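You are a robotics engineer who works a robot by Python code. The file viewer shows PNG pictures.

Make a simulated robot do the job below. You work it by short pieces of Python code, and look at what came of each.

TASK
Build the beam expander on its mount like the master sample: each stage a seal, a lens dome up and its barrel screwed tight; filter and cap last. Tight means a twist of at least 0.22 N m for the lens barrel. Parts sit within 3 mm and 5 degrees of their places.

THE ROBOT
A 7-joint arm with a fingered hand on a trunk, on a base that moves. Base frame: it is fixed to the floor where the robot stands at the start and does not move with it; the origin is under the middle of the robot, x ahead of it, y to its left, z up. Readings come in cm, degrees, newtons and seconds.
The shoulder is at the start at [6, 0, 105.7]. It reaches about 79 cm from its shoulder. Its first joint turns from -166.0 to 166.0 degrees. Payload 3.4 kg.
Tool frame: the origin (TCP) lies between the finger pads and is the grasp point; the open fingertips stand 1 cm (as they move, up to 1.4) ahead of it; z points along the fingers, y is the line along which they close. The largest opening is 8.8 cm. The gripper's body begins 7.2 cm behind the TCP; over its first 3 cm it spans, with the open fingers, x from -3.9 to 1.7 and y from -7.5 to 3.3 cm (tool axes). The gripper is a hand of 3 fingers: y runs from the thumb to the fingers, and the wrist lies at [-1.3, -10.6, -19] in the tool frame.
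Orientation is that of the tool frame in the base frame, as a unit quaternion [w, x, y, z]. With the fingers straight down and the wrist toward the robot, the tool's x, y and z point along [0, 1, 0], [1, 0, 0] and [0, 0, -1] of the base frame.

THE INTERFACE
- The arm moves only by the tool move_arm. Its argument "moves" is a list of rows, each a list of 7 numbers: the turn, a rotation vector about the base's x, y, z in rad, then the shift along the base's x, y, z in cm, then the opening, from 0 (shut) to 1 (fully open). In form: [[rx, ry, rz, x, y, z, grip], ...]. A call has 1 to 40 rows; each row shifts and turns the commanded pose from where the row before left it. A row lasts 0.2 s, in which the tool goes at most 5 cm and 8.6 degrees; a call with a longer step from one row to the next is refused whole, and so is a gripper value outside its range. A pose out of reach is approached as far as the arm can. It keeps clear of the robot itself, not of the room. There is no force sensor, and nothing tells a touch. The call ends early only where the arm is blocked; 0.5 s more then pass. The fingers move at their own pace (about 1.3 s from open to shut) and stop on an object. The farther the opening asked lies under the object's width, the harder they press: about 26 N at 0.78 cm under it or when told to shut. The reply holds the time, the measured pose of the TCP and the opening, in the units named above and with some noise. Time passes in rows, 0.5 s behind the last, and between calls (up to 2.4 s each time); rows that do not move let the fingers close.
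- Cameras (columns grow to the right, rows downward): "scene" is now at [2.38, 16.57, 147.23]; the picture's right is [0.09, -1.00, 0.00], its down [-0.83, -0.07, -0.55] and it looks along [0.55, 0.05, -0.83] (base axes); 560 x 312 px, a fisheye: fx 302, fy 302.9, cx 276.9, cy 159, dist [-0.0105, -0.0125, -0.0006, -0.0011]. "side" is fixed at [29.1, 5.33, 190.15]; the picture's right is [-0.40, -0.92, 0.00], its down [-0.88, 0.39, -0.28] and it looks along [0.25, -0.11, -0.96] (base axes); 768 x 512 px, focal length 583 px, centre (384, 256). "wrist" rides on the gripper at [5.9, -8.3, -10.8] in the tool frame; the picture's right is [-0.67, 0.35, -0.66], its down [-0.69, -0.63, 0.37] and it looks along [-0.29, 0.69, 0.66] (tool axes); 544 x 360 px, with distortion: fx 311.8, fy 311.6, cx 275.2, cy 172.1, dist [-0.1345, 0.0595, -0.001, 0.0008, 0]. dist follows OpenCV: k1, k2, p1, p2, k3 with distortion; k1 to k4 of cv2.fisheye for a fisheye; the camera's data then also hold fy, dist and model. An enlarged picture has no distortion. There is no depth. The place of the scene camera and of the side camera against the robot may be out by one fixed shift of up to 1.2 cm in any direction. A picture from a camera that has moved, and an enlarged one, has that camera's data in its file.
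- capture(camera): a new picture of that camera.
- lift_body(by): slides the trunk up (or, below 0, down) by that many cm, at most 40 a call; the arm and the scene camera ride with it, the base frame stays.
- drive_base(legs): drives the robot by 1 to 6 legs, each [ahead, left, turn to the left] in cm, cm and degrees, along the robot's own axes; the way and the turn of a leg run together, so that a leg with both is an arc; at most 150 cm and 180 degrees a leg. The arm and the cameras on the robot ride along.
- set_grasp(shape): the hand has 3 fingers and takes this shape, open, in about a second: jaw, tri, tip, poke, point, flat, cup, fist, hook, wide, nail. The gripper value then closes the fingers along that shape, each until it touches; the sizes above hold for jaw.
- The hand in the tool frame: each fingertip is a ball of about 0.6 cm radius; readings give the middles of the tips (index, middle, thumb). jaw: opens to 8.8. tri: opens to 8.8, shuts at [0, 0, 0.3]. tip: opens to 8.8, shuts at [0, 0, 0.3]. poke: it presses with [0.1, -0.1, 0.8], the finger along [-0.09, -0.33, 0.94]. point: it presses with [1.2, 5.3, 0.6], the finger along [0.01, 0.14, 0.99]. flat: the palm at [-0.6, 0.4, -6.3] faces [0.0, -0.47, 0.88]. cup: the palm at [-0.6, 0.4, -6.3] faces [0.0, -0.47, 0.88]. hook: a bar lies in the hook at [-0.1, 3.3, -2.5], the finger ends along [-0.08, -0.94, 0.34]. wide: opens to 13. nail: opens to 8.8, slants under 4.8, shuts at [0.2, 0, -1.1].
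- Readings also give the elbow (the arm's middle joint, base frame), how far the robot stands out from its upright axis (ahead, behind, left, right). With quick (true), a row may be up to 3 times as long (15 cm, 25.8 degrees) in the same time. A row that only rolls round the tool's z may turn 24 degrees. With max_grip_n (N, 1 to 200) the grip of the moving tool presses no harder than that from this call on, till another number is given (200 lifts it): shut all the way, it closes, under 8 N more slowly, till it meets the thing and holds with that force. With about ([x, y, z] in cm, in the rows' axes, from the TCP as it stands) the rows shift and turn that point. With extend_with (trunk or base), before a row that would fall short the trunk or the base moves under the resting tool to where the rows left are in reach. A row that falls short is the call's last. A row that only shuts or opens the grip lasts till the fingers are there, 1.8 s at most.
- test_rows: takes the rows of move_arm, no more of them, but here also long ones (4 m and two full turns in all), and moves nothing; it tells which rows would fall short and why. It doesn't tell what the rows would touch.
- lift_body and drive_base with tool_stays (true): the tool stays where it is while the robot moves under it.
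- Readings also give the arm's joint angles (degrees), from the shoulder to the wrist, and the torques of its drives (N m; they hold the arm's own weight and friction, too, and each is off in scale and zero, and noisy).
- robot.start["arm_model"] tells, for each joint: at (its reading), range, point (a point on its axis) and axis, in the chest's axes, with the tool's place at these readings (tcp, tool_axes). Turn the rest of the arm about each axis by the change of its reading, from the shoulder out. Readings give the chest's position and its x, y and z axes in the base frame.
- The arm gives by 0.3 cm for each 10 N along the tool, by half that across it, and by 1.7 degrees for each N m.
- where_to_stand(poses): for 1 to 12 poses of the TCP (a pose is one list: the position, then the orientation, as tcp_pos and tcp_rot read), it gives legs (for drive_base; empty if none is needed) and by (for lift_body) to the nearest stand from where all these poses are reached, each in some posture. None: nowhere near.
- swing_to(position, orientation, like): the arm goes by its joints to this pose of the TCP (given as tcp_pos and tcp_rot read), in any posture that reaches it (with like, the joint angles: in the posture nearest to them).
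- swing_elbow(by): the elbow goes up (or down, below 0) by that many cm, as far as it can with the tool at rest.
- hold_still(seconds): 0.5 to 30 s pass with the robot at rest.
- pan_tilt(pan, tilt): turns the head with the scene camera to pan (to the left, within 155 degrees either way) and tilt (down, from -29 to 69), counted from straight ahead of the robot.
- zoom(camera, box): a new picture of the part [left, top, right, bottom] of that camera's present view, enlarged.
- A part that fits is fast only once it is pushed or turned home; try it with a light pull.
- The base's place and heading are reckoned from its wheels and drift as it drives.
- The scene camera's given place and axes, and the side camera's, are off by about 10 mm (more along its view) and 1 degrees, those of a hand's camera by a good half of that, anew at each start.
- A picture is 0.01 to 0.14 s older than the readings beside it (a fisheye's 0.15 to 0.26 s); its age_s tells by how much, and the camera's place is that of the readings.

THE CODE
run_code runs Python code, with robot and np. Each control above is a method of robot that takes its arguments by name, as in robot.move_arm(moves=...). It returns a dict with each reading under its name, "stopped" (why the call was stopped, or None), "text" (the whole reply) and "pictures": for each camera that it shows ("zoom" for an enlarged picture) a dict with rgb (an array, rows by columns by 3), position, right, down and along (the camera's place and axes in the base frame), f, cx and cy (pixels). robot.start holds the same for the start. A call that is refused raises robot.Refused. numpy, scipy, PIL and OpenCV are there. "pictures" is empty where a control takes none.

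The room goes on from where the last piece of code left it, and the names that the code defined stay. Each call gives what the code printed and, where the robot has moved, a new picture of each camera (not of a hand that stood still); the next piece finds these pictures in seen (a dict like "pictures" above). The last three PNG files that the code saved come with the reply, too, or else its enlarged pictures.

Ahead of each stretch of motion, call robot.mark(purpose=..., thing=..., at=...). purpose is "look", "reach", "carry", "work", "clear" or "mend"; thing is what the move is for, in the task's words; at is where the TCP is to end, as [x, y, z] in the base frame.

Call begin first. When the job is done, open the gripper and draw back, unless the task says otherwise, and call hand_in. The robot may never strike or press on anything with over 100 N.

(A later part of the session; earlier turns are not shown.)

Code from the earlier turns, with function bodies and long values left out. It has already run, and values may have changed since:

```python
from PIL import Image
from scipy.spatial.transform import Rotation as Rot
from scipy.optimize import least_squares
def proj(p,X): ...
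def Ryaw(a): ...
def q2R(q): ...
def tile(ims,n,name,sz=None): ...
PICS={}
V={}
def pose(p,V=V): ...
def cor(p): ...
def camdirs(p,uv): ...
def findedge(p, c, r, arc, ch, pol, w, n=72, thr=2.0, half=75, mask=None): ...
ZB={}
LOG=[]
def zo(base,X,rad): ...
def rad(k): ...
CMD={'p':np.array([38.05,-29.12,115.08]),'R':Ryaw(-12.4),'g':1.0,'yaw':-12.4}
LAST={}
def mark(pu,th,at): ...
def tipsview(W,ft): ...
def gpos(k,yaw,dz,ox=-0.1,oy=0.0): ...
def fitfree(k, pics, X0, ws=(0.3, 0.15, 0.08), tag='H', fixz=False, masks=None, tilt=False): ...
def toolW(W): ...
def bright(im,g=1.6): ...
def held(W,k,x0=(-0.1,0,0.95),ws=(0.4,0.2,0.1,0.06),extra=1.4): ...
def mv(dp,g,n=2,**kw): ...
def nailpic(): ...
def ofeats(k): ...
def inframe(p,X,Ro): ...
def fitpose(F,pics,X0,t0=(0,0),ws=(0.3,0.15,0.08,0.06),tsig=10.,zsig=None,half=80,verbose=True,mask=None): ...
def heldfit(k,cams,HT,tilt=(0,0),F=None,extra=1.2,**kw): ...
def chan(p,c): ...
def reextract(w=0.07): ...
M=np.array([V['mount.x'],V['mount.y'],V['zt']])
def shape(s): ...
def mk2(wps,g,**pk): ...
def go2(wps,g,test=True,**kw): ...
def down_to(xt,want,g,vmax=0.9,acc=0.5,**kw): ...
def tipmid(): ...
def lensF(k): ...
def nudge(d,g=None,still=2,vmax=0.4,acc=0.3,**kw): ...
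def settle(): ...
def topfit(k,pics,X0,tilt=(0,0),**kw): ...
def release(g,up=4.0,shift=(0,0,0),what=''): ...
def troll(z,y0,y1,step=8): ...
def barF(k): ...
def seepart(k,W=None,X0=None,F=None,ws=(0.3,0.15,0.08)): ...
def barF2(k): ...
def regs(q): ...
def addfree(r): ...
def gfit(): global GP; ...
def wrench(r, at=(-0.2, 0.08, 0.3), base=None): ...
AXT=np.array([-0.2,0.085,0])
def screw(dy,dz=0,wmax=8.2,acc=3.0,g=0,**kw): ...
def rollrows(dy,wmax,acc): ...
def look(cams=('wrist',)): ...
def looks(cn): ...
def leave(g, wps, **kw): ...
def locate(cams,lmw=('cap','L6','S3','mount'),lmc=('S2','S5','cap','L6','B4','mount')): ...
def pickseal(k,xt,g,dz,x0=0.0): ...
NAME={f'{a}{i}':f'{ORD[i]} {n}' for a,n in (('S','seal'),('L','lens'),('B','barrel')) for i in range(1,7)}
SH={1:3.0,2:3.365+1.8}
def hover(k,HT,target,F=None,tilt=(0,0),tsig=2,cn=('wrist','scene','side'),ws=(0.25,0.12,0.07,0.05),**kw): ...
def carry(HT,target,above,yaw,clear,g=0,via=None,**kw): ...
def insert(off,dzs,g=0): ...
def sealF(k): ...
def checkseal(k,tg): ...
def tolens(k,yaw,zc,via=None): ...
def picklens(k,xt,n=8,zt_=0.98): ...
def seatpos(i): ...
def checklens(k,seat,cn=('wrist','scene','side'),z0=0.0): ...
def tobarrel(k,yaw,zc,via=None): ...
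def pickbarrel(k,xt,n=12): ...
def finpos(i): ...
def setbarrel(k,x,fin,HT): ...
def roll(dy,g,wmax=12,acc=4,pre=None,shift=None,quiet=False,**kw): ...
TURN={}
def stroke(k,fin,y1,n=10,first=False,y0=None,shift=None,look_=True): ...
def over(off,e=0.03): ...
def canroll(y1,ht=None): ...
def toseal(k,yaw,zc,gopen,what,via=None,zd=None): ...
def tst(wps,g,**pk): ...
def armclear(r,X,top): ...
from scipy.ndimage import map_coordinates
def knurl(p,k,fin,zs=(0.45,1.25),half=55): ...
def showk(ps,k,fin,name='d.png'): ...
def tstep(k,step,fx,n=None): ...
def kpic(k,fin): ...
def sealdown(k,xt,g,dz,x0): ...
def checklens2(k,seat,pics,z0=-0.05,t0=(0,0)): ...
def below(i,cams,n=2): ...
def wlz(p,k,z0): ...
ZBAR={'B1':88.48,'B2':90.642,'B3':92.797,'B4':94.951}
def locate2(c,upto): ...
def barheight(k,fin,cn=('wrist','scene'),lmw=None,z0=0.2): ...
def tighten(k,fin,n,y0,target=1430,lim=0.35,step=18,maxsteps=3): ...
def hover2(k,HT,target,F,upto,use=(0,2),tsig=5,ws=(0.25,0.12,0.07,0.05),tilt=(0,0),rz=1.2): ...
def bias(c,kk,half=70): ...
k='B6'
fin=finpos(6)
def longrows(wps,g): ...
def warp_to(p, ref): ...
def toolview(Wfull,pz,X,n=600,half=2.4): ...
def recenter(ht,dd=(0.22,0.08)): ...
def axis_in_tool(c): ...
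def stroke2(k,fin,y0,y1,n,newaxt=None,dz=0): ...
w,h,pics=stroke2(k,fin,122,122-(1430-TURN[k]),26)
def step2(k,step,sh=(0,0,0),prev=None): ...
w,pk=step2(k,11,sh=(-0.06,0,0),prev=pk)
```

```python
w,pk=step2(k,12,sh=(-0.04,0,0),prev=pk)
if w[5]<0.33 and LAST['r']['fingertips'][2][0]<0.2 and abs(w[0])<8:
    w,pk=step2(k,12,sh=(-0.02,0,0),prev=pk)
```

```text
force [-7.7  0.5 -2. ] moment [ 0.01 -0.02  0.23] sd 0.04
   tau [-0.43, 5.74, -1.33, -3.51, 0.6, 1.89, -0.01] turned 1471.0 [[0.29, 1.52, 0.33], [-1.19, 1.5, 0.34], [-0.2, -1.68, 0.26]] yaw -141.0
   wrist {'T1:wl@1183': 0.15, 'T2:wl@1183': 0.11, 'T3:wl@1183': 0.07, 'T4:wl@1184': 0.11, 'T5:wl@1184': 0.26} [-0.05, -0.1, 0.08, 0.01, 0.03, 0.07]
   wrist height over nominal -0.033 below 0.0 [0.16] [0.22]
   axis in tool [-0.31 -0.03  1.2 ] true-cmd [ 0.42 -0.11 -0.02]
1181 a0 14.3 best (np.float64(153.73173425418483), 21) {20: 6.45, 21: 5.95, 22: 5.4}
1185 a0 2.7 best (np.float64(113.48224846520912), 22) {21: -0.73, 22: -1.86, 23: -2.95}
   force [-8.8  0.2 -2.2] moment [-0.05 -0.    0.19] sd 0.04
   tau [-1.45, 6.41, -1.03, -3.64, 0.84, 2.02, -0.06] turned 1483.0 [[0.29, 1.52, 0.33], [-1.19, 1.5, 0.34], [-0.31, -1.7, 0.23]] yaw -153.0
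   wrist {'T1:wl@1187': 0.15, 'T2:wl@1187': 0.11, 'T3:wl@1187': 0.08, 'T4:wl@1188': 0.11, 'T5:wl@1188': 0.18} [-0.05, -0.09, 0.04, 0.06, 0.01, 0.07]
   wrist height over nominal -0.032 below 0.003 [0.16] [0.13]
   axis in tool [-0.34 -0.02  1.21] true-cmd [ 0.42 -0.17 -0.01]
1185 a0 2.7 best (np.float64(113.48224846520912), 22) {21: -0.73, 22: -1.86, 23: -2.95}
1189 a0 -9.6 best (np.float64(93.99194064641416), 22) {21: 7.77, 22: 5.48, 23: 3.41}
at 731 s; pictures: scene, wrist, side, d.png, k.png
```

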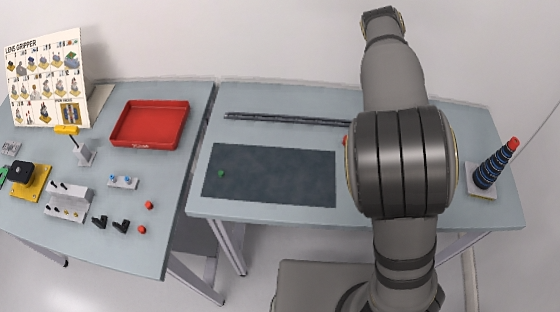

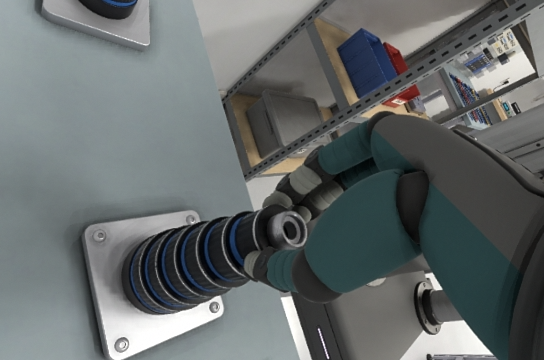

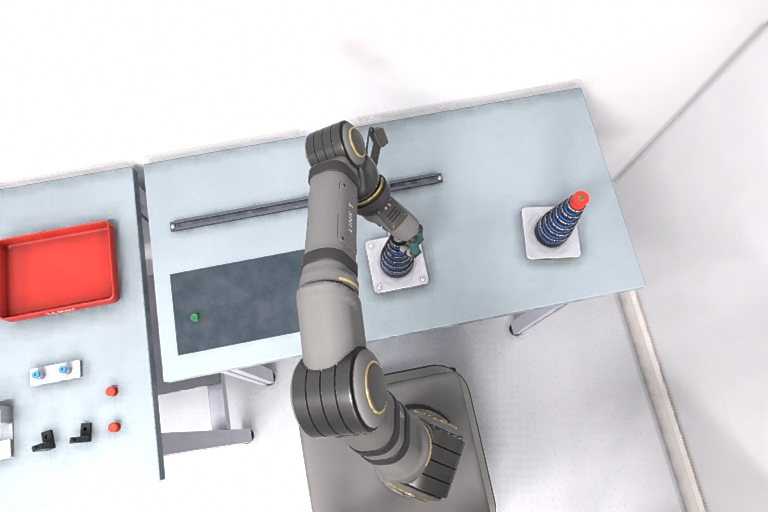

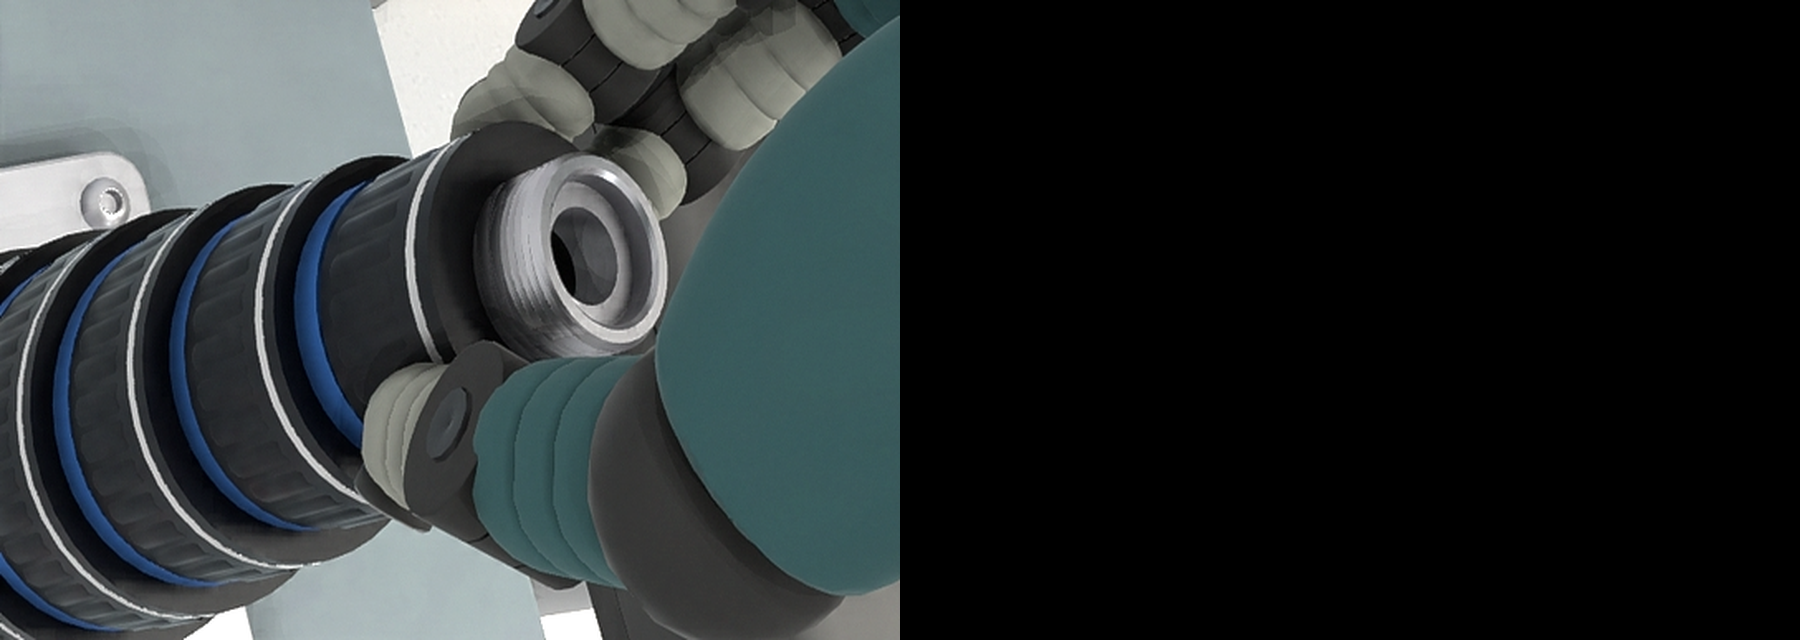

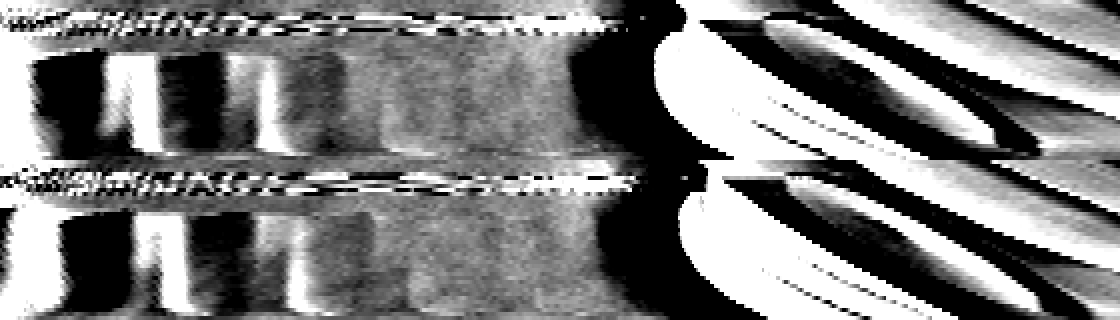

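```python
def knurl_abs(p,kk,A,zs=(0.35,1.35)):
    z0=ZBAR.get(kk,fin[2]-0.04); Zs=np.linspace(zs[0],zs[1],24)
    X=np.array([[M[0]+rad(kk)*np.cos(np.radians(a)),M[1]+rad(kk)*np.sin(np.radians(a)),z0+z] for z in Zs for a in A])
    u=proj(cor(p),X); g=p['rgb'].astype(float).mean(2)
    im=map_coordinates(g,[u[:,1]-0.5,u[:,0]-0.5],order=1).reshape(len(Zs),len(A))[::-1]
    from scipy.ndimage import gaussian_filter1d as g1
    return np.clip(128+(im-g1(im,30,axis=1))*22,0,255).astype('uint8')
A=np.arange(-70,100,0.25); rows=[]
for kk in ('B6','B5','B4'):
    for i in (1173,1177,1181,1185,1189): rows+= [np.kron(knurl_abs(PICS[i],kk,A),np.ones((2,2),'uint8')),np.zeros((3,len(A)*2),'uint8')]
    rows.append(np.full((14,len(A)*2),255,'uint8'))
Image.fromarray(np.vstack(rows)).save('k.png')
```

```text
at 731 s; pictures: k.png
```

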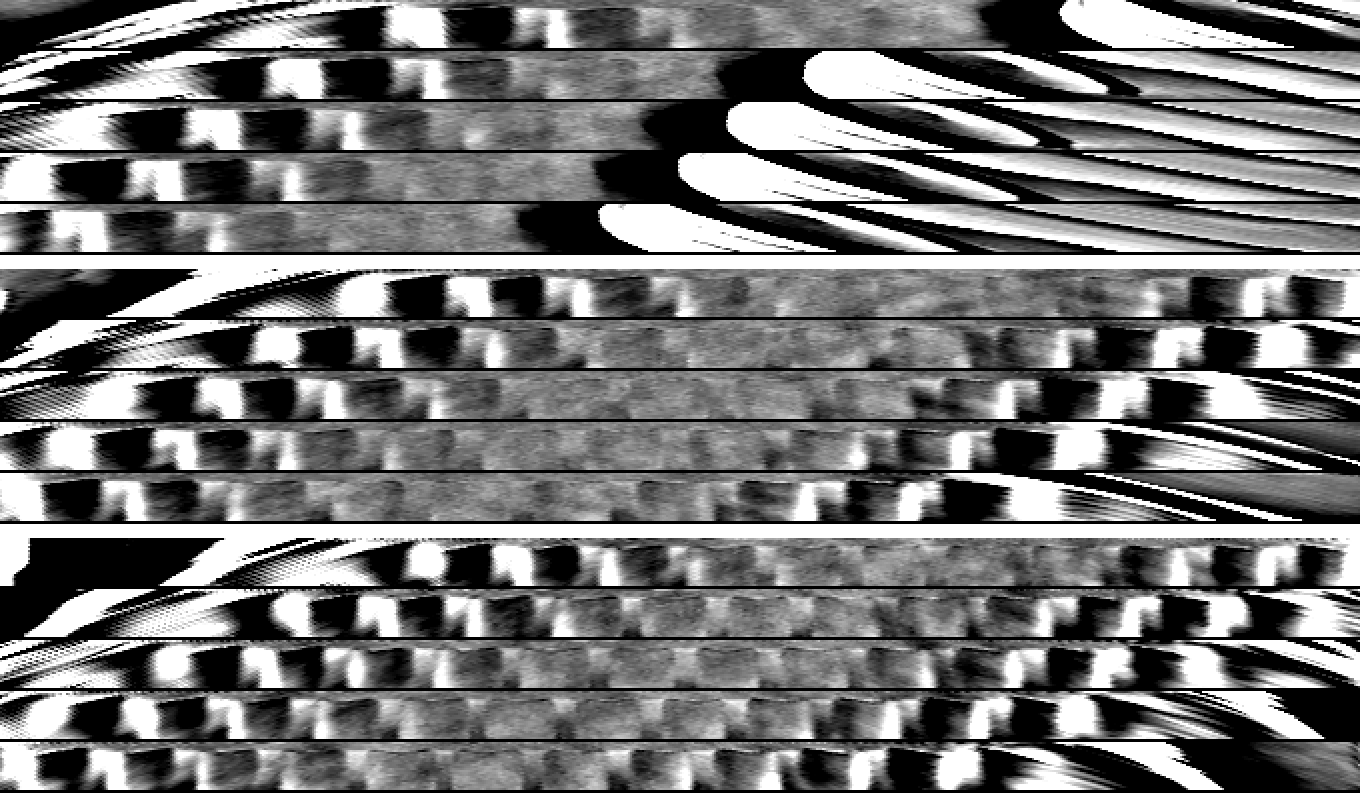

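```python
A=np.arange(-70,100,0.25); rows=[]
for kk in ('B3','B2','B1'):
    for i in (1171,1175,1179,1183,1187): rows+= [np.kron(knurl_abs(PICS[i],kk,A),np.ones((2,2),'uint8')),np.zeros((3,len(A)*2),'uint8')]
    rows.append(np.full((14,len(A)*2),255,'uint8'))
Image.fromarray(np.vstack(rows)).save('k.png')
print([(kk,round(rad(kk),3),round(2*np.pi*rad(kk)/0.38,1)) for kk in ('B1','B2','B3','B4','B5','B6')])
```

```text
[('B1', np.float64(2.947), np.float64(48.7)), ('B2', np.float64(2.654), np.float64(43.9)), ('B3', np.float64(2.353), np.float64(38.9)), ('B4', np.float64(2.054), np.float64(34.0)), ('B5', np.float64(1.752), np.float64(29.0)), ('B6', np.float64(1.452), np.float64(24.0))]
at 731 s; pictures: k.png
```

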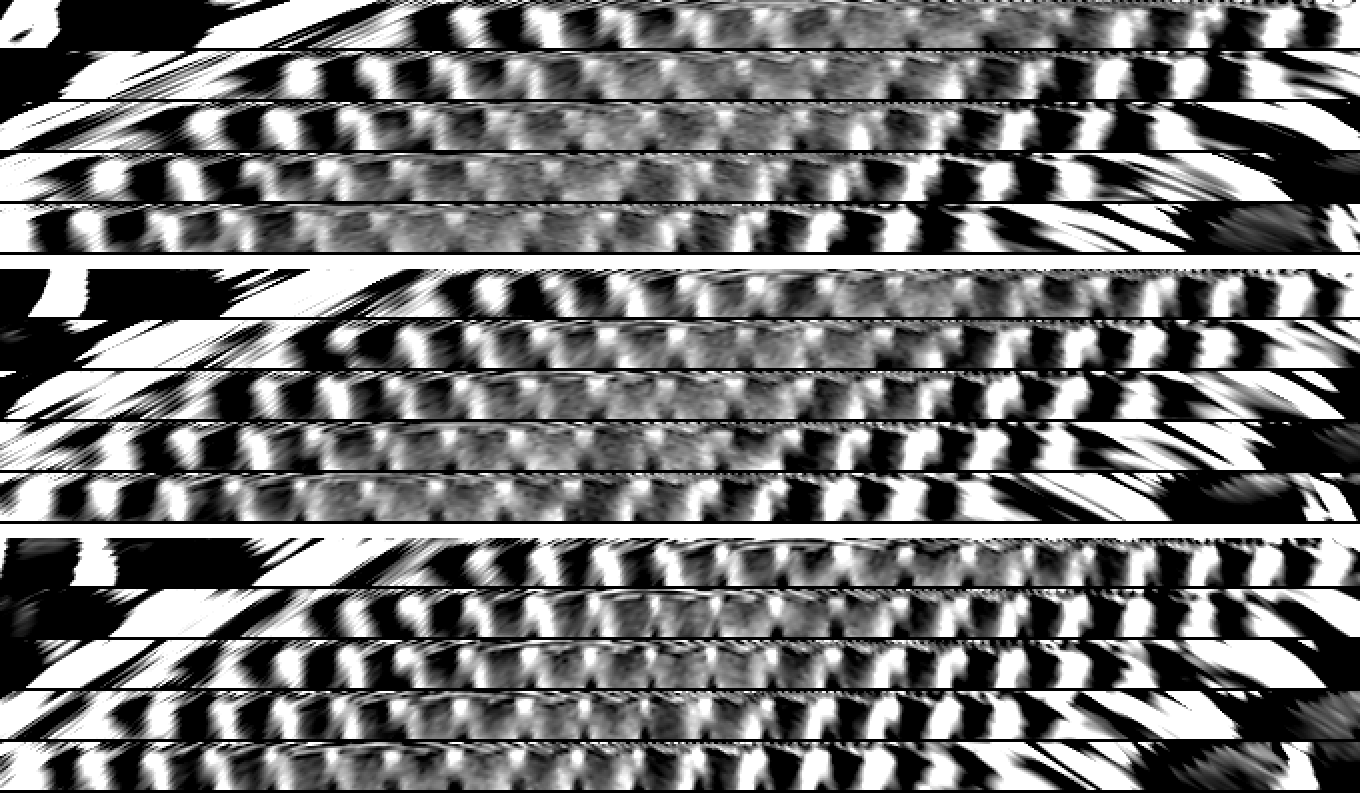

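```python
print([(kk,round(V[kk+'.hw'],4),round(V[kk+'.r'],4)) for kk in ('B1','B2','B3','B4','B5','B6')])
def stack(c,axis,z0,n=6,hw=None,zooms=None,free_xy=True,half=60,mask=None):
    hw=hw or float(np.mean([V['B%d.hw'%j] for j in range(1,7)])); rs=2.953-0.3*np.arange(n)
    ps=zooms or [zo(c,np.r_[axis,z0+2.16*j+hw],rs[j]+0.6) for j in range(n)]
    x=np.r_[axis,z0+2.16*np.arange(n)]
    for p in ps: chan(p,'lum')
    for w in (0.3,0.15,0.07,0.04):
        E=[]
        for j,p in enumerate(ps):
            e,s=findedge(p,[x[0],x[1],x[2+j]+hw],rs[j],'near','lum',0,w,half=half,n=120)
            pos,Mc=pose(p); E.append((camdirs(p,e)@Mc.T,s,pos))
        def res(x,split=False):
            o=[]
            for j,(D,s,pos) in enumerate(E):
                t=(x[2+j]+hw-pos[2])/D[:,2]; o.append((np.hypot(pos[0]+D[:,0]*t-x[0],pos[1]+D[:,1]*t-x[1])-rs[j])*s)
            if split: return o
            return np.concatenate(o+[(x[:2]-axis)/(0.3 if free_xy else 0.001)])
        x=least_squares(res,x,loss='soft_l1',f_scale=0.2,x_scale=0.01).x
    print(c['cam'],'axis',x[:2].round(3),'z',x[2:].round(3),'pitch-2.2',(np.diff(x[2:])-2.2).round(3),[(len(a),round(float(np.median(abs(a))),2)) for a in res(x,True)]); return x,ps
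cams=looks(('wrist','scene')); locate2(cams[0],5)
x,ps=stack(cams[0],M[:2],88.48)
x,ps=stack(cams[0],M[:2],88.48,free_xy=False,zooms=ps)
xm,pm=stack(cams[1],np.array([48.6,-36.5]),88.5)
tile([bright(p['rgb'],1.3) for p in pm],3,'d.png',(500,500))
```

```text
[('B1', np.float64(1.4988), np.float64(2.9468)), ('B2', np.float64(1.4977), np.float64(2.6536)), ('B3', np.float64(1.4975), np.float64(2.3527)), ('B4', np.float64(1.4998), np.float64(2.0542)), ('B5', np.float64(1.5007), np.float64(1.752)), ('B6', np.float64(1.5019), np.float64(1.4515))]
   wrist {'T1:wl@1192': 0.15, 'T2:wl@1192': 0.11, 'T3:wl@1192': 0.08, 'T4:wl@1193': 0.11, 'T5:wl@1193': 0.18} [-0.05, -0.09, 0.04, 0.06, 0.01, 0.07]
wrist axis [54.573 -7.863] z [88.435 90.591 92.753 94.913 97.071 99.223] pitch-2.2 [-0.044 -0.039 -0.04  -0.041 -0.048] [(60, 0.09), (60, 0.1), (60, 0.08), (60, 0.06), (58, 0.09), (37, 0.31)]
wrist axis [54.592 -7.867] z [88.492 90.64  92.794 94.948 97.101 99.246] pitch-2.2 [-0.052 -0.046 -0.046 -0.048 -0.054] [(60, 0.07), (60, 0.07), (60, 0.07), (60, 0.07), (58, 0.1), (37, 0.35)]
scene axis [ 48.597 -36.533] z [88.429 90.629 92.834 95.041 97.242 99.448] pitch-2.2 [0.001 0.005 0.006 0.001 0.006] [(60, 0.04), (60, 0.02), (60, 0.03), (60, 0.02), (60, 0.02), (60, 0.01)]
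at 731 s; pictures: d.png
```

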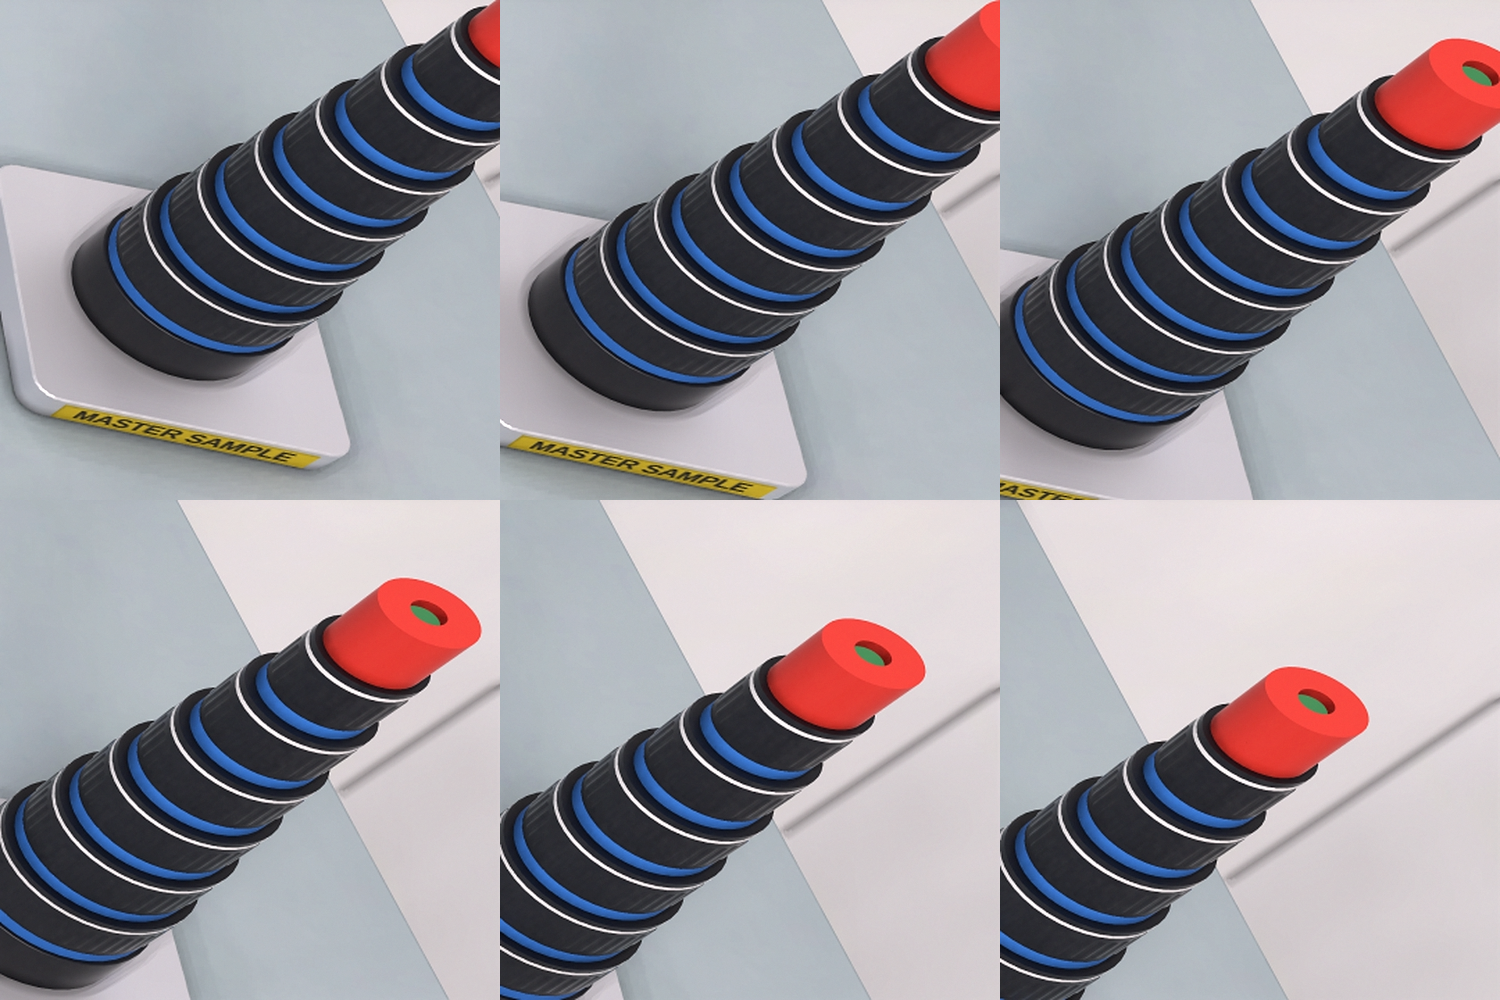

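```python
import io,contextlib
rowsT=[]
for L in LOG:
    c=L['cmd']
    if c[4]==0 and np.hypot(c[0]-M[0],c[1]-M[1])<1 and c[3]<-20 and 'tcp_rot' in L:
        e=np.degrees(Rot.from_matrix(q2R(L['tcp_rot'])@Ryaw(c[3]).T).as_rotvec())
        with contextlib.redirect_stdout(io.StringIO()): w_=wrench(L)
        rowsT.append((L['time'],c[2],c[3],e[2],w_[5],w_[0],L['joint torques'][6]))
T_=np.array(rowsT); np.set_printoptions(suppress=True,linewidth=150); print(T_.round(2))
m=np.abs(T_[:,5])<10
print(np.polyfit(T_[m,4],T_[m,3],1),np.linalg.lstsq(np.c_[T_[m,4],T_[m,5],np.ones(m.sum())],T_[m,3],rcond=None)[0])
```

```text
Traceback (most recent call last):
  File "code173", line 4, in <module>
    c=L['cmd']
      ~^^^^^^^
KeyError: 'cmd'
at 731 s; pictures: none, as the robot has not moved
```

```python
rowsT=[]
for L in LOG:
    if 'cmd' not in L or 'tcp_rot' not in L: continue
    c=L['cmd']
    if len(c)==5 and c[4]==0 and np.hypot(c[0]-M[0],c[1]-M[1])<1 and c[3]<-20:
        e=np.degrees(Rot.from_matrix(q2R(L['tcp_rot'])@Ryaw(c[3]).T).as_rotvec())
        with contextlib.redirect_stdout(io.StringIO()): w_=wrench(L)
        rowsT.append((L['time'],c[2],c[3],e[2],w_[5],w_[0],L['joint torques'][6]))
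T_=np.array(rowsT); np.set_printoptions(suppress=True,linewidth=150); print(T_.round(2))
m=np.abs(T_[:,5])<10
print(np.polyfit(T_[m,4],T_[m,3],1),np.linalg.lstsq(np.c_[T_[m,4],T_[m,5],np.ones(m.sum())],T_[m,3],rcond=None)[0])
```

```text
[[  80.6    89.77 -170.     -0.18    0.04    2.16    0.11]
 [  94.1    89.77 -185.      0.06   -0.04   -0.13    0.02]
 [ 108.5    89.77 -185.     -0.11   -0.03    0.95    0.06]
 [ 122.4    89.77 -150.      0.16   -0.03    0.46    0.06]
 [ 124.2    89.77 -190.      0.02    0.06    0.4     0.13]
 [ 135.7    89.77  -30.     -0.25    0.03    2.57    0.17]
 [ 137.3    89.77  -50.     -0.12    0.05    1.45    0.15]
 [ 138.8    89.77  -70.     -0.08    0.06    2.05    0.18]
 [ 140.3    89.77  -90.      0.34    0.09    3.26    0.24]
 [ 141.7    89.77 -110.      0.08    0.18    3.51    0.29]
 [ 143.3    89.77 -128.      0.3     0.26    2.18    0.34]
 [ 144.6    89.77 -146.      0.21    0.42    1.67    0.42]
 [ 198.5    92.11 -185.     -0.11    0.03    3.25    0.17]
 [ 212.6    92.11 -185.     -0.03   -0.04    1.09    0.08]
 [ 226.6    92.11 -185.      0.06    0.08   -1.35    0.06]
 [ 240.3    92.11 -185.     -0.11    0.03    0.38    0.09]
 [ 251.4    92.11  -33.      0.13    0.24   -5.88    0.07]
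 [ 252.6    92.11  -48.      0.45    0.24   -5.33    0.08]
 [ 254.     92.11  -63.      0.29    0.28   -4.4     0.15]
 [ 255.4    92.11  -78.      0.4     0.38   -3.79    0.24]
 [ 312.5    94.41 -180.     -0.      0.08   -2.37    0.  ]
 [ 326.     94.41 -180.      0.16    0.05   -2.45   -0.02]
 [ 339.6    94.41 -180.      0.08    0.04   -2.32   -0.01]
 [ 352.6    94.41 -180.      0.65    0.08   -1.73    0.03]
 [ 364.2    94.41  -63.      0.43    0.2    -2.5     0.13]
 [ 365.7    94.41  -78.      0.63    0.27   -1.08    0.21]
 [ 367.     94.41  -93.      0.71    0.33   -0.78    0.27]
 [ 368.5    94.41 -108.      0.86    0.33   -0.17    0.26]
 [ 369.7    94.41 -123.      1.31    0.39   -1.13    0.3 ]
 [ 433.3    96.49 -180.      0.4     0.08   -1.55    0.03]
 [ 446.7    96.49 -180.     -0.32   -0.02   -2.37   -0.05]
 [ 460.7    96.49 -180.     -0.16    0.04   -2.18    0.  ]
 [ 474.4    96.49 -180.     -0.      0.01   -2.6    -0.05]
 [ 486.     96.49  -79.      0.48    0.24   -4.92    0.08]
 [ 487.6    96.49  -94.      0.56    0.23   -5.92    0.06]
 [ 488.9    96.49 -109.      0.36    0.36   -6.33    0.12]
 [ 490.2    96.49 -127.      0.89    0.33   -5.3     0.13]
 [ 492.2    96.49 -148.      0.51    0.39   -7.61    0.1 ]
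 [ 548.7    98.68 -180.      0.16    0.08   -3.68   -0.04]
 [ 562.3    98.68 -180.      0.16    0.07   -2.29   -0.01]
 [ 575.8    98.68 -180.     -0.16    0.08   -2.2    -0.01]
 [ 589.3    98.68 -180.      0.16    0.06   -2.1    -0.01]
 [ 601.3    98.68  -84.      0.54    0.26   -1.68    0.19]
 [ 602.7    98.68 -102.      0.41    0.29   -3.      0.16]
 [ 604.1    98.68 -120.      0.71    0.35   -3.91    0.17]
 [ 605.7    98.68 -140.      0.1     0.16  -16.05   -0.43]
 [ 672.4   100.64 -180.     -0.      0.07   -1.92    0.02]
 [ 686.    100.52 -180.     -0.16    0.05    0.35    0.09]
 [ 699.8   100.52 -180.     -0.24   -0.04    1.18    0.07]
 [ 713.5   100.52 -180.     -0.81   -0.07   -1.12   -0.03]
 [ 725.8   100.52 -100.     -0.44    0.08    0.53    0.16]
 [ 727.1   100.52 -118.     -0.35    0.27   -3.42    0.14]
 [ 728.2   100.52 -129.     -0.52    0.27   -4.15    0.12]
 [ 729.6   100.52 -141.     -0.34    0.23   -7.68   -0.01]
 [ 730.8   100.52 -153.     -0.18    0.19   -8.82   -0.06]]
[ 1.78547483 -0.11674283] [ 1.95445735  0.01728788 -0.11213086]
at 731 s; pictures: none, as the robot has not moved
```

```python
w,pk=step2(k,15,sh=(0.13,0,0),prev=pk)
```

```text
force [-3.8 -1.4 -1.9] moment [-0.05 -0.01  0.22] sd 0.04
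   tau [-0.47, 7.0, -2.21, -4.66, 0.47, 0.95, 0.09] turned 1498.0 [[0.27, 1.51, 0.31], [-1.19, 1.5, 0.34], [-0.48, -1.83, 0.18]] yaw -168.0
   wrist {'T1:wl@1207': 0.15, 'T2:wl@1207': 0.1, 'T3:wl@1207': 0.08, 'T4:wl@1208': 0.11, 'T5:wl@1208': 0.14} [-0.02, -0.08, 0.0, 0.0, -0.02, 0.06]
   wrist height over nominal -0.035 below -0.001 [0.09] [0.09]
   axis in tool [-0.29 -0.08  1.19] true-cmd [ 0.26 -0.04 -0.03]
1189 a0 -9.6 best (np.float64(93.99194064641416), 22) {21: 7.77, 22: 5.48, 23: 3.41}
1209 a0 -25.0 best (np.float64(79.10172230741895), 25) {24: -5.91, 25: 6.3, 26: 3.71}
at 732 s; pictures: scene, wrist, side, d.png, k.png
```

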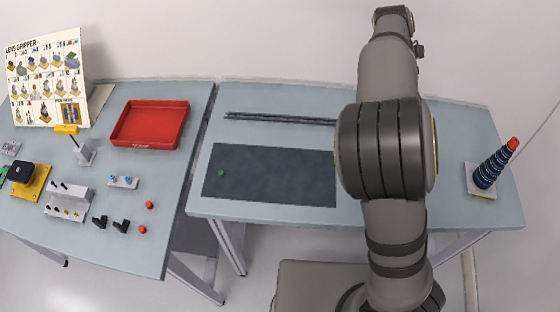

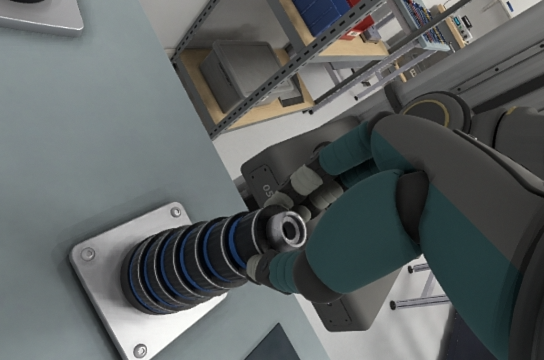

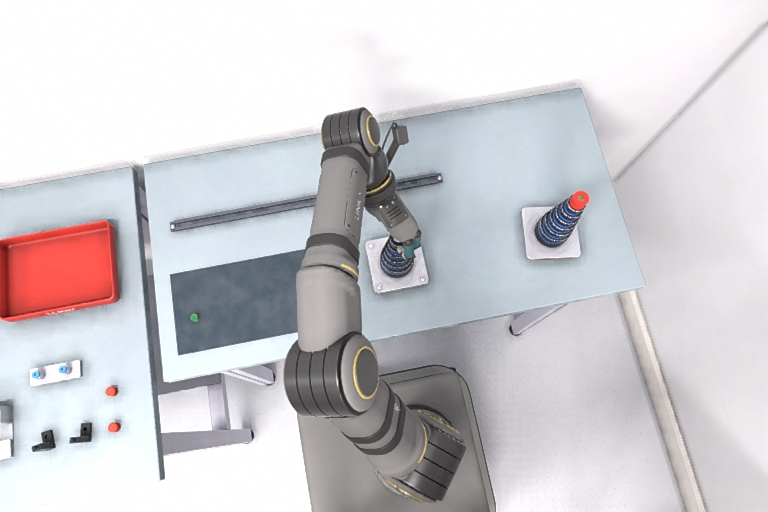

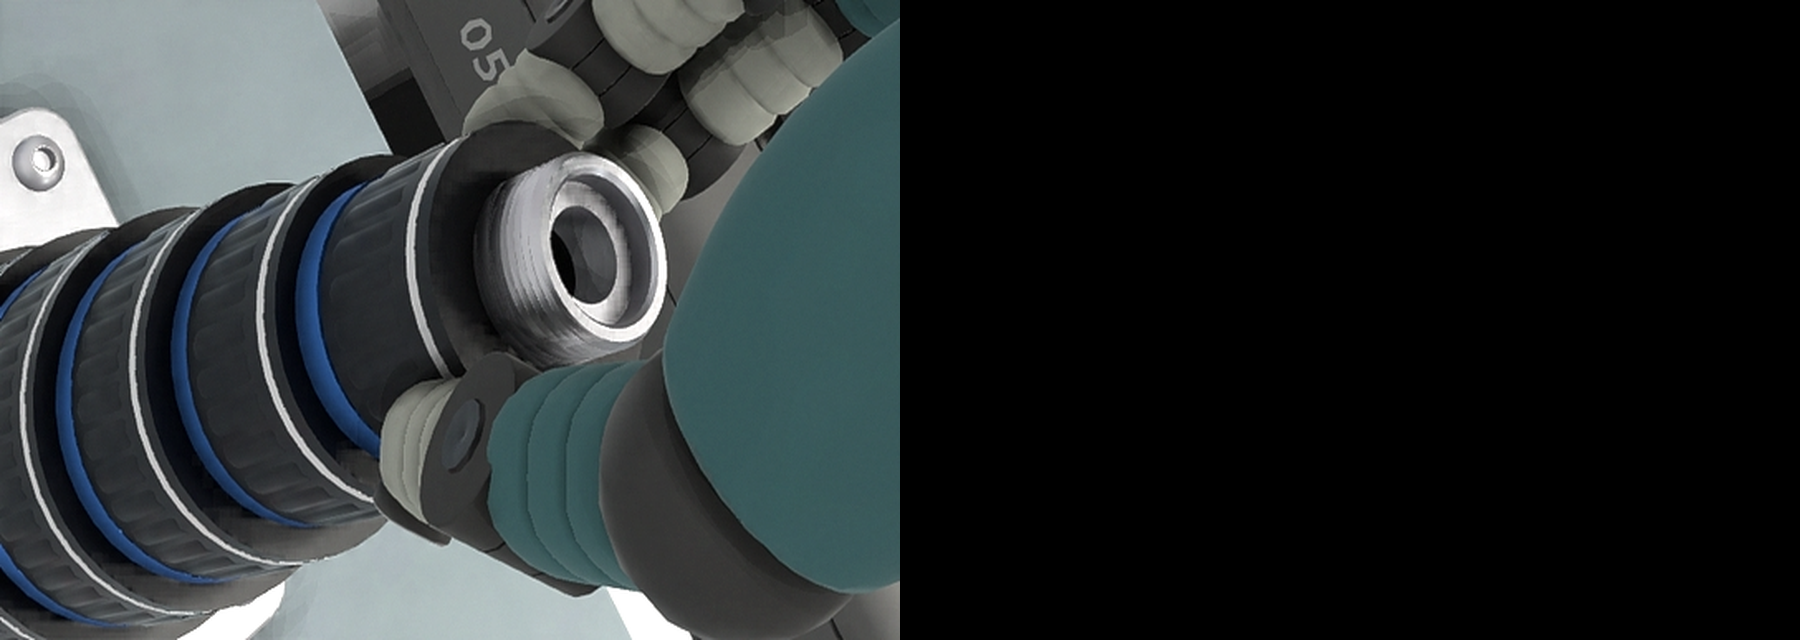

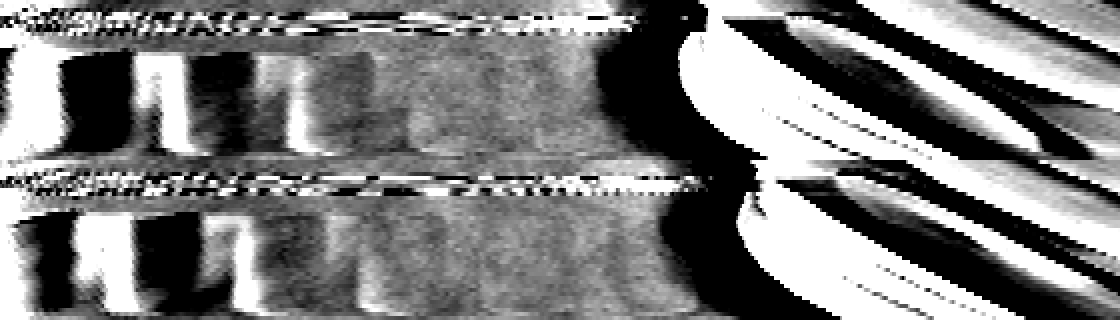

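```python
go_=(2*rad(k)+1.5)/8.8
mark('clear',NAME[k],CMD['p'])
ax=CMD['p']+Ryaw(CMD['yaw'])@AXT; print('cmd axis',(M-ax).round(2))
AXT[:2]=(-0.33,-0.04); sh=(M-np.array([0.36,0.05,0])-(CMD['p']+Ryaw(CMD['yaw'])@AXT))*[1,1,0]; print(sh)
r=roll(-90-CMD['yaw'],go_,wmax=17,acc=5,pre=go_,shift=sh); addfree(r); settle()
cams=looks(('wrist','scene')); locate2(cams[0],5); axis_in_tool(cams[0])
x,ps=stack(cams[0],M[:2],88.48); x,ps=stack(cams[0],M[:2],88.48,free_xy=False,zooms=ps)
x,ps2=stack(cams[1],M[:2],88.48); x,ps2=stack(cams[1],M[:2],88.48,free_xy=False,zooms=ps2)
tile([bright(ps[5]['rgb'],1.3),bright(ps2[5]['rgb'],1.3)],2,'d.png',(800,600))
```

```text
cmd axis [  0.27   0.12 -15.41]
[-0.05260235 -0.12126003 -0.        ]
t=735.6 cmd=[ 54.56  -7.96 100.52] yaw=-90.0 d=[ 0.2   0.16 -0.04] drot=[-0.11 -0.23 -0.8 ]
   w 4.41 tips [[0.55, 2.8, 0.4], [-0.86, 2.73, 0.29], [-0.01, -2.91, 0.13]] q [105.1, 14.5, 124.6, 118.7, -49.1, 81.8, 112.3] tau [-0.17, 1.23, 1.18, -4.36, -0.43, 0.18, 0.03] elbow [23.59, -2.96, 126.81] chest 101.15
t=736.1 cmd=[ 54.56  -7.96 100.52] yaw=-90.0 d=[ 0.15  0.15 -0.05] drot=[-0.11 -0.11 -0.8 ]
   w 4.41 tips [[0.55, 2.8, 0.4], [-0.86, 2.73, 0.29], [-0.01, -2.91, 0.13]] q [105.2, 14.7, 124.7, 118.8, -49.1, 81.8, 112.4] tau [0.37, 1.17, 1.16, -4.41, -0.38, 0.16, 0.06] elbow [23.72, -3.29, 126.89] chest 101.15
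   wrist {'T1:wl@1212': 0.19, 'T2:wl@1212': 0.1, 'T3:wl@1212': 0.09, 'T4:wl@1213': 0.11, 'T5:wl@1213': 0.18} [0.03, -0.02, -0.02, -0.05, -0.05, 0.03]
   axis in tool [-0.14  0.    1.31] true-cmd [0.17 0.09 0.1 ]
wrist axis [54.588 -7.868] z [88.469 90.632 92.788 94.941 97.089 99.226] pitch-2.2 [-0.038 -0.044 -0.047 -0.053 -0.063] [(60, 0.09), (60, 0.07), (60, 0.06), (60, 0.05), (50, 0.13), (60, 0.2)]
wrist axis [54.59  -7.868] z [88.475 90.637 92.793 94.945 97.092 99.229] pitch-2.2 [-0.038 -0.044 -0.048 -0.053 -0.064] [(60, 0.08), (60, 0.06), (60, 0.06), (60, 0.06), (50, 0.16), (60, 0.21)]
scene axis [54.63  -7.904] z [88.413 90.563 92.711 94.865 97.016 99.169] pitch-2.2 [-0.049 -0.053 -0.046 -0.048 -0.047] [(60, 0.03), (60, 0.03), (60, 0.02), (60, 0.03), (60, 0.02), (60, 0.02)]
scene axis [54.592 -7.868] z [88.485 90.632 92.776 94.927 97.075 99.225] pitch-2.2 [-0.053 -0.056 -0.049 -0.052 -0.05 ] [(60, 0.04), (60, 0.04), (60, 0.02), (60, 0.03), (60, 0.02), (60, 0.02)]
at 736 s; pictures: scene, wrist, side, d.png
```

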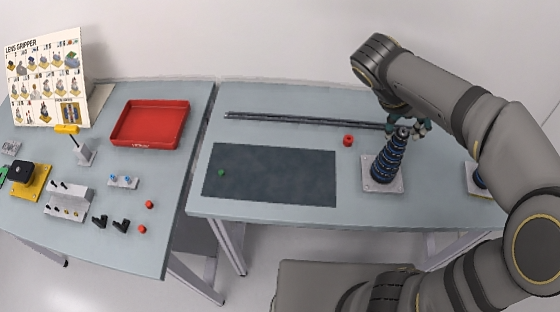

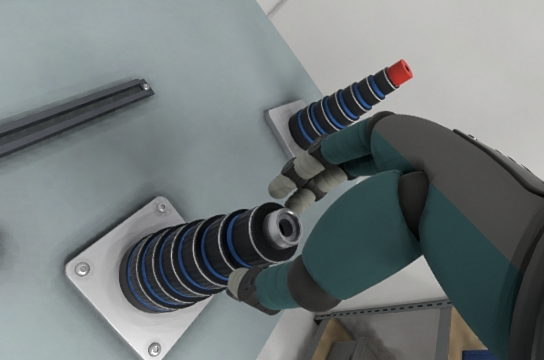

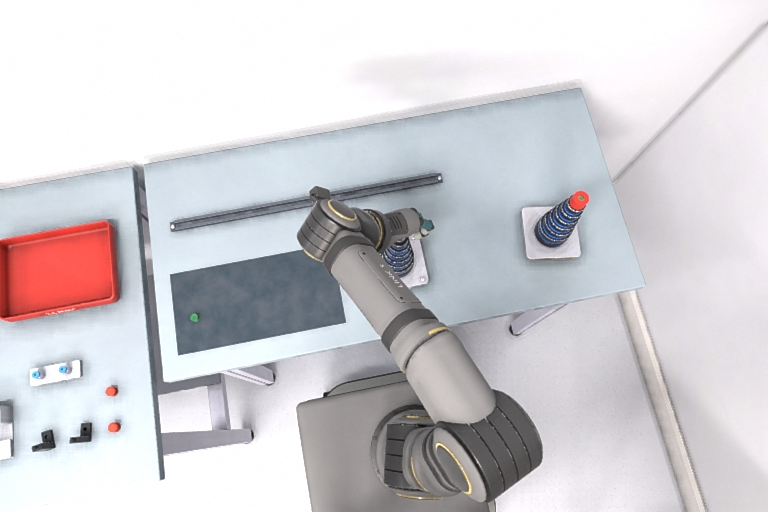

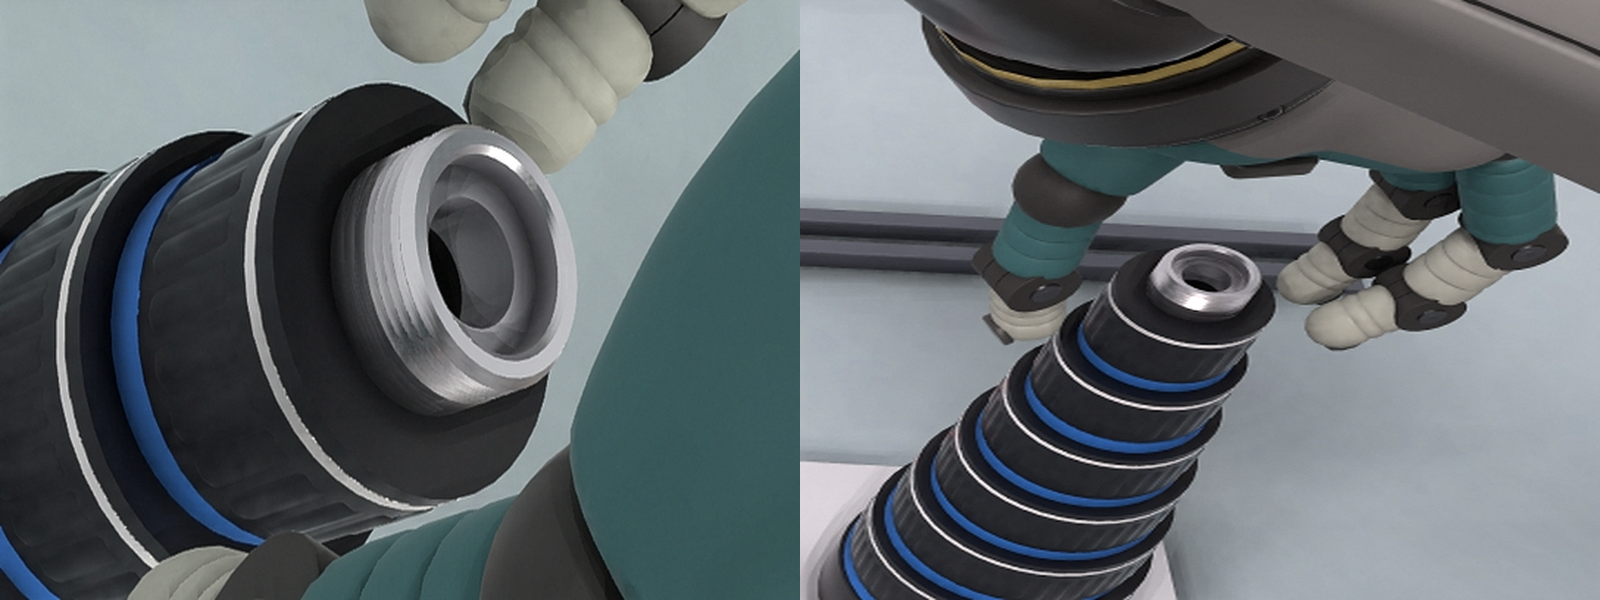

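```python
ZBAR.update({'B1':88.48,'B2':90.634,'B3':92.787,'B4':94.938,'B5':97.086,'B6':99.235}); SH[7]=ZBAR['B6']+1.8-M[2]
k='F'; yaw=30; print(ofeats(k),ZB[k])
gl=gpos(k,yaw,1.1,ox=-0.17)-np.array([0.2,0.1,0]); g=(2*rad(k)+1.3)/8.8
p0=CMD['p']; wps=[((p0[0],p0[1],104.8),CMD['yaw']),((56,4,104.8),-40),((gl[0],gl[1],96),yaw),(gl+[0,0,2.4],yaw)]
t=tst(wps+[(gl,yaw)],g,rnd=3); print(t); assert t[1].startswith('every')
mark('reach',NAME[k],gl)
r=go2(wps,lambda i,n:CMD['g'] if i<4 else g,rnd=3); addfree(r)
xt,im,W,pz=seepart(k); tile([bright(im)],1,'d.png',(816,537)); print(armclear(r,M,101.9)[1])
```

```text
[('of', np.float64(0.9158376797730383), np.float64(0.6438328840395102), 'far', 'green', -1), ('on', 0.0, np.float64(0.6438328840395102), 'near', 'green', -1)] ['zt', 'hm']
(21, 'every row is in reach')
t=741.3 cmd=[59.19 29.21 88.87] yaw=30.0 d=[0.16 0.05 0.12] drot=[-0.26  0.02 -0.77]
   w 2.38 tips [[0.48, 1.83, 0.35], [-0.91, 1.87, 0.33], [-0.03, -1.94, 0.35]] q [5.2, 21.5, 60.1, 120.0, -67.0, 23.6, 62.6] tau [0.44, -5.26, 1.88, -4.4, -0.05, -0.2, 0.03] elbow [34.71, 1.96, 124.94] chest 101.19
  fit [59.54  29.179 85.495  0.001 -0.001] {'wrof': (55, 0.18), 'wron': (60, 0.06)}
F seen-model [0.06 0.02 0.13] in tool [-0.083  0.098  3.519]
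[32.7, 30.6, 29.6, 28.8, 28.1, 31.8, 33.0]
at 741 s; pictures: scene, wrist, side, d.png
```

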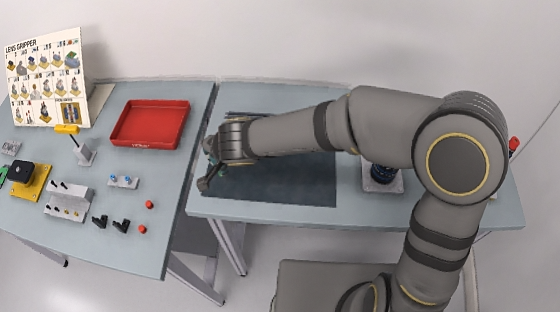

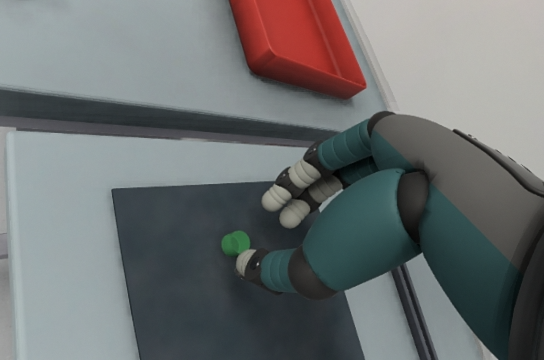

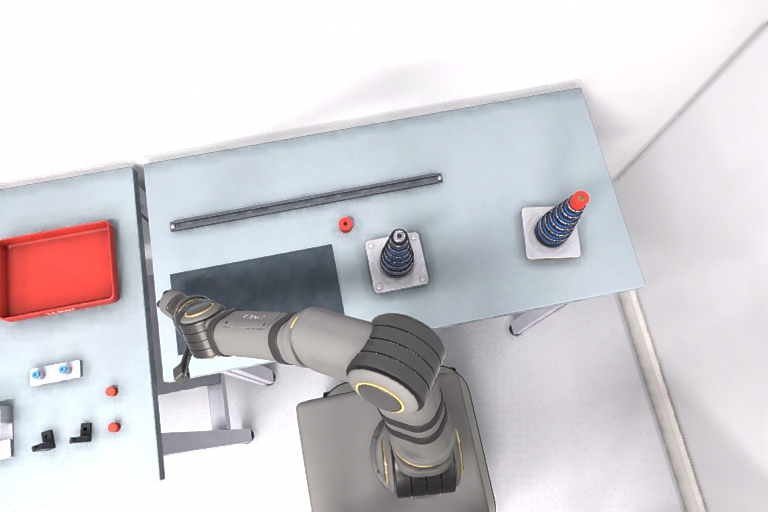

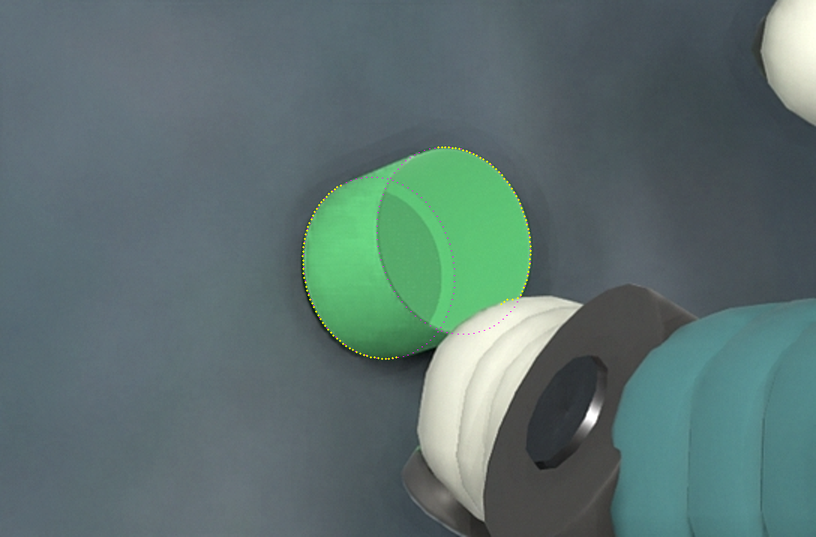

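```python
r=down_to(xt+[-0.02,0.02,0.04],(-0.17,0,1.15),CMD['g'])
W=look(); t,R=toolW(W); xt,im,W,pz=seepart(k,W,t+R@np.array([-0.17,0,1.1])); tile([bright(im)],1,'d.png',(816,537))
```

```text
t=742.7 cmd=[59.26 29.32 86.46] yaw=30.0 d=[ 0.26 -0.01  0.  ] drot=[-0.2   0.11 -0.93]
   w 2.38 tips [[0.48, 1.83, 0.35], [-0.91, 1.87, 0.33], [-0.03, -1.94, 0.35]] q [0.1, 24.8, 54.7, 120.4, -77.7, 22.7, 72.3] tau [0.4, -6.3, 2.1, -3.97, -0.14, -0.13, 0.07] elbow [36.56, 2.26, 124.15] chest 101.18
  fit [59.512 29.221 85.526 -0.    -0.002] {'wrof': (60, 0.15), 'wron': (46, 0.09)}
F seen-model [-0.17 -0.01 -0.02] in tool [-0.097 -0.15   1.117]
at 743 s; pictures: scene, wrist, side, d.png
```

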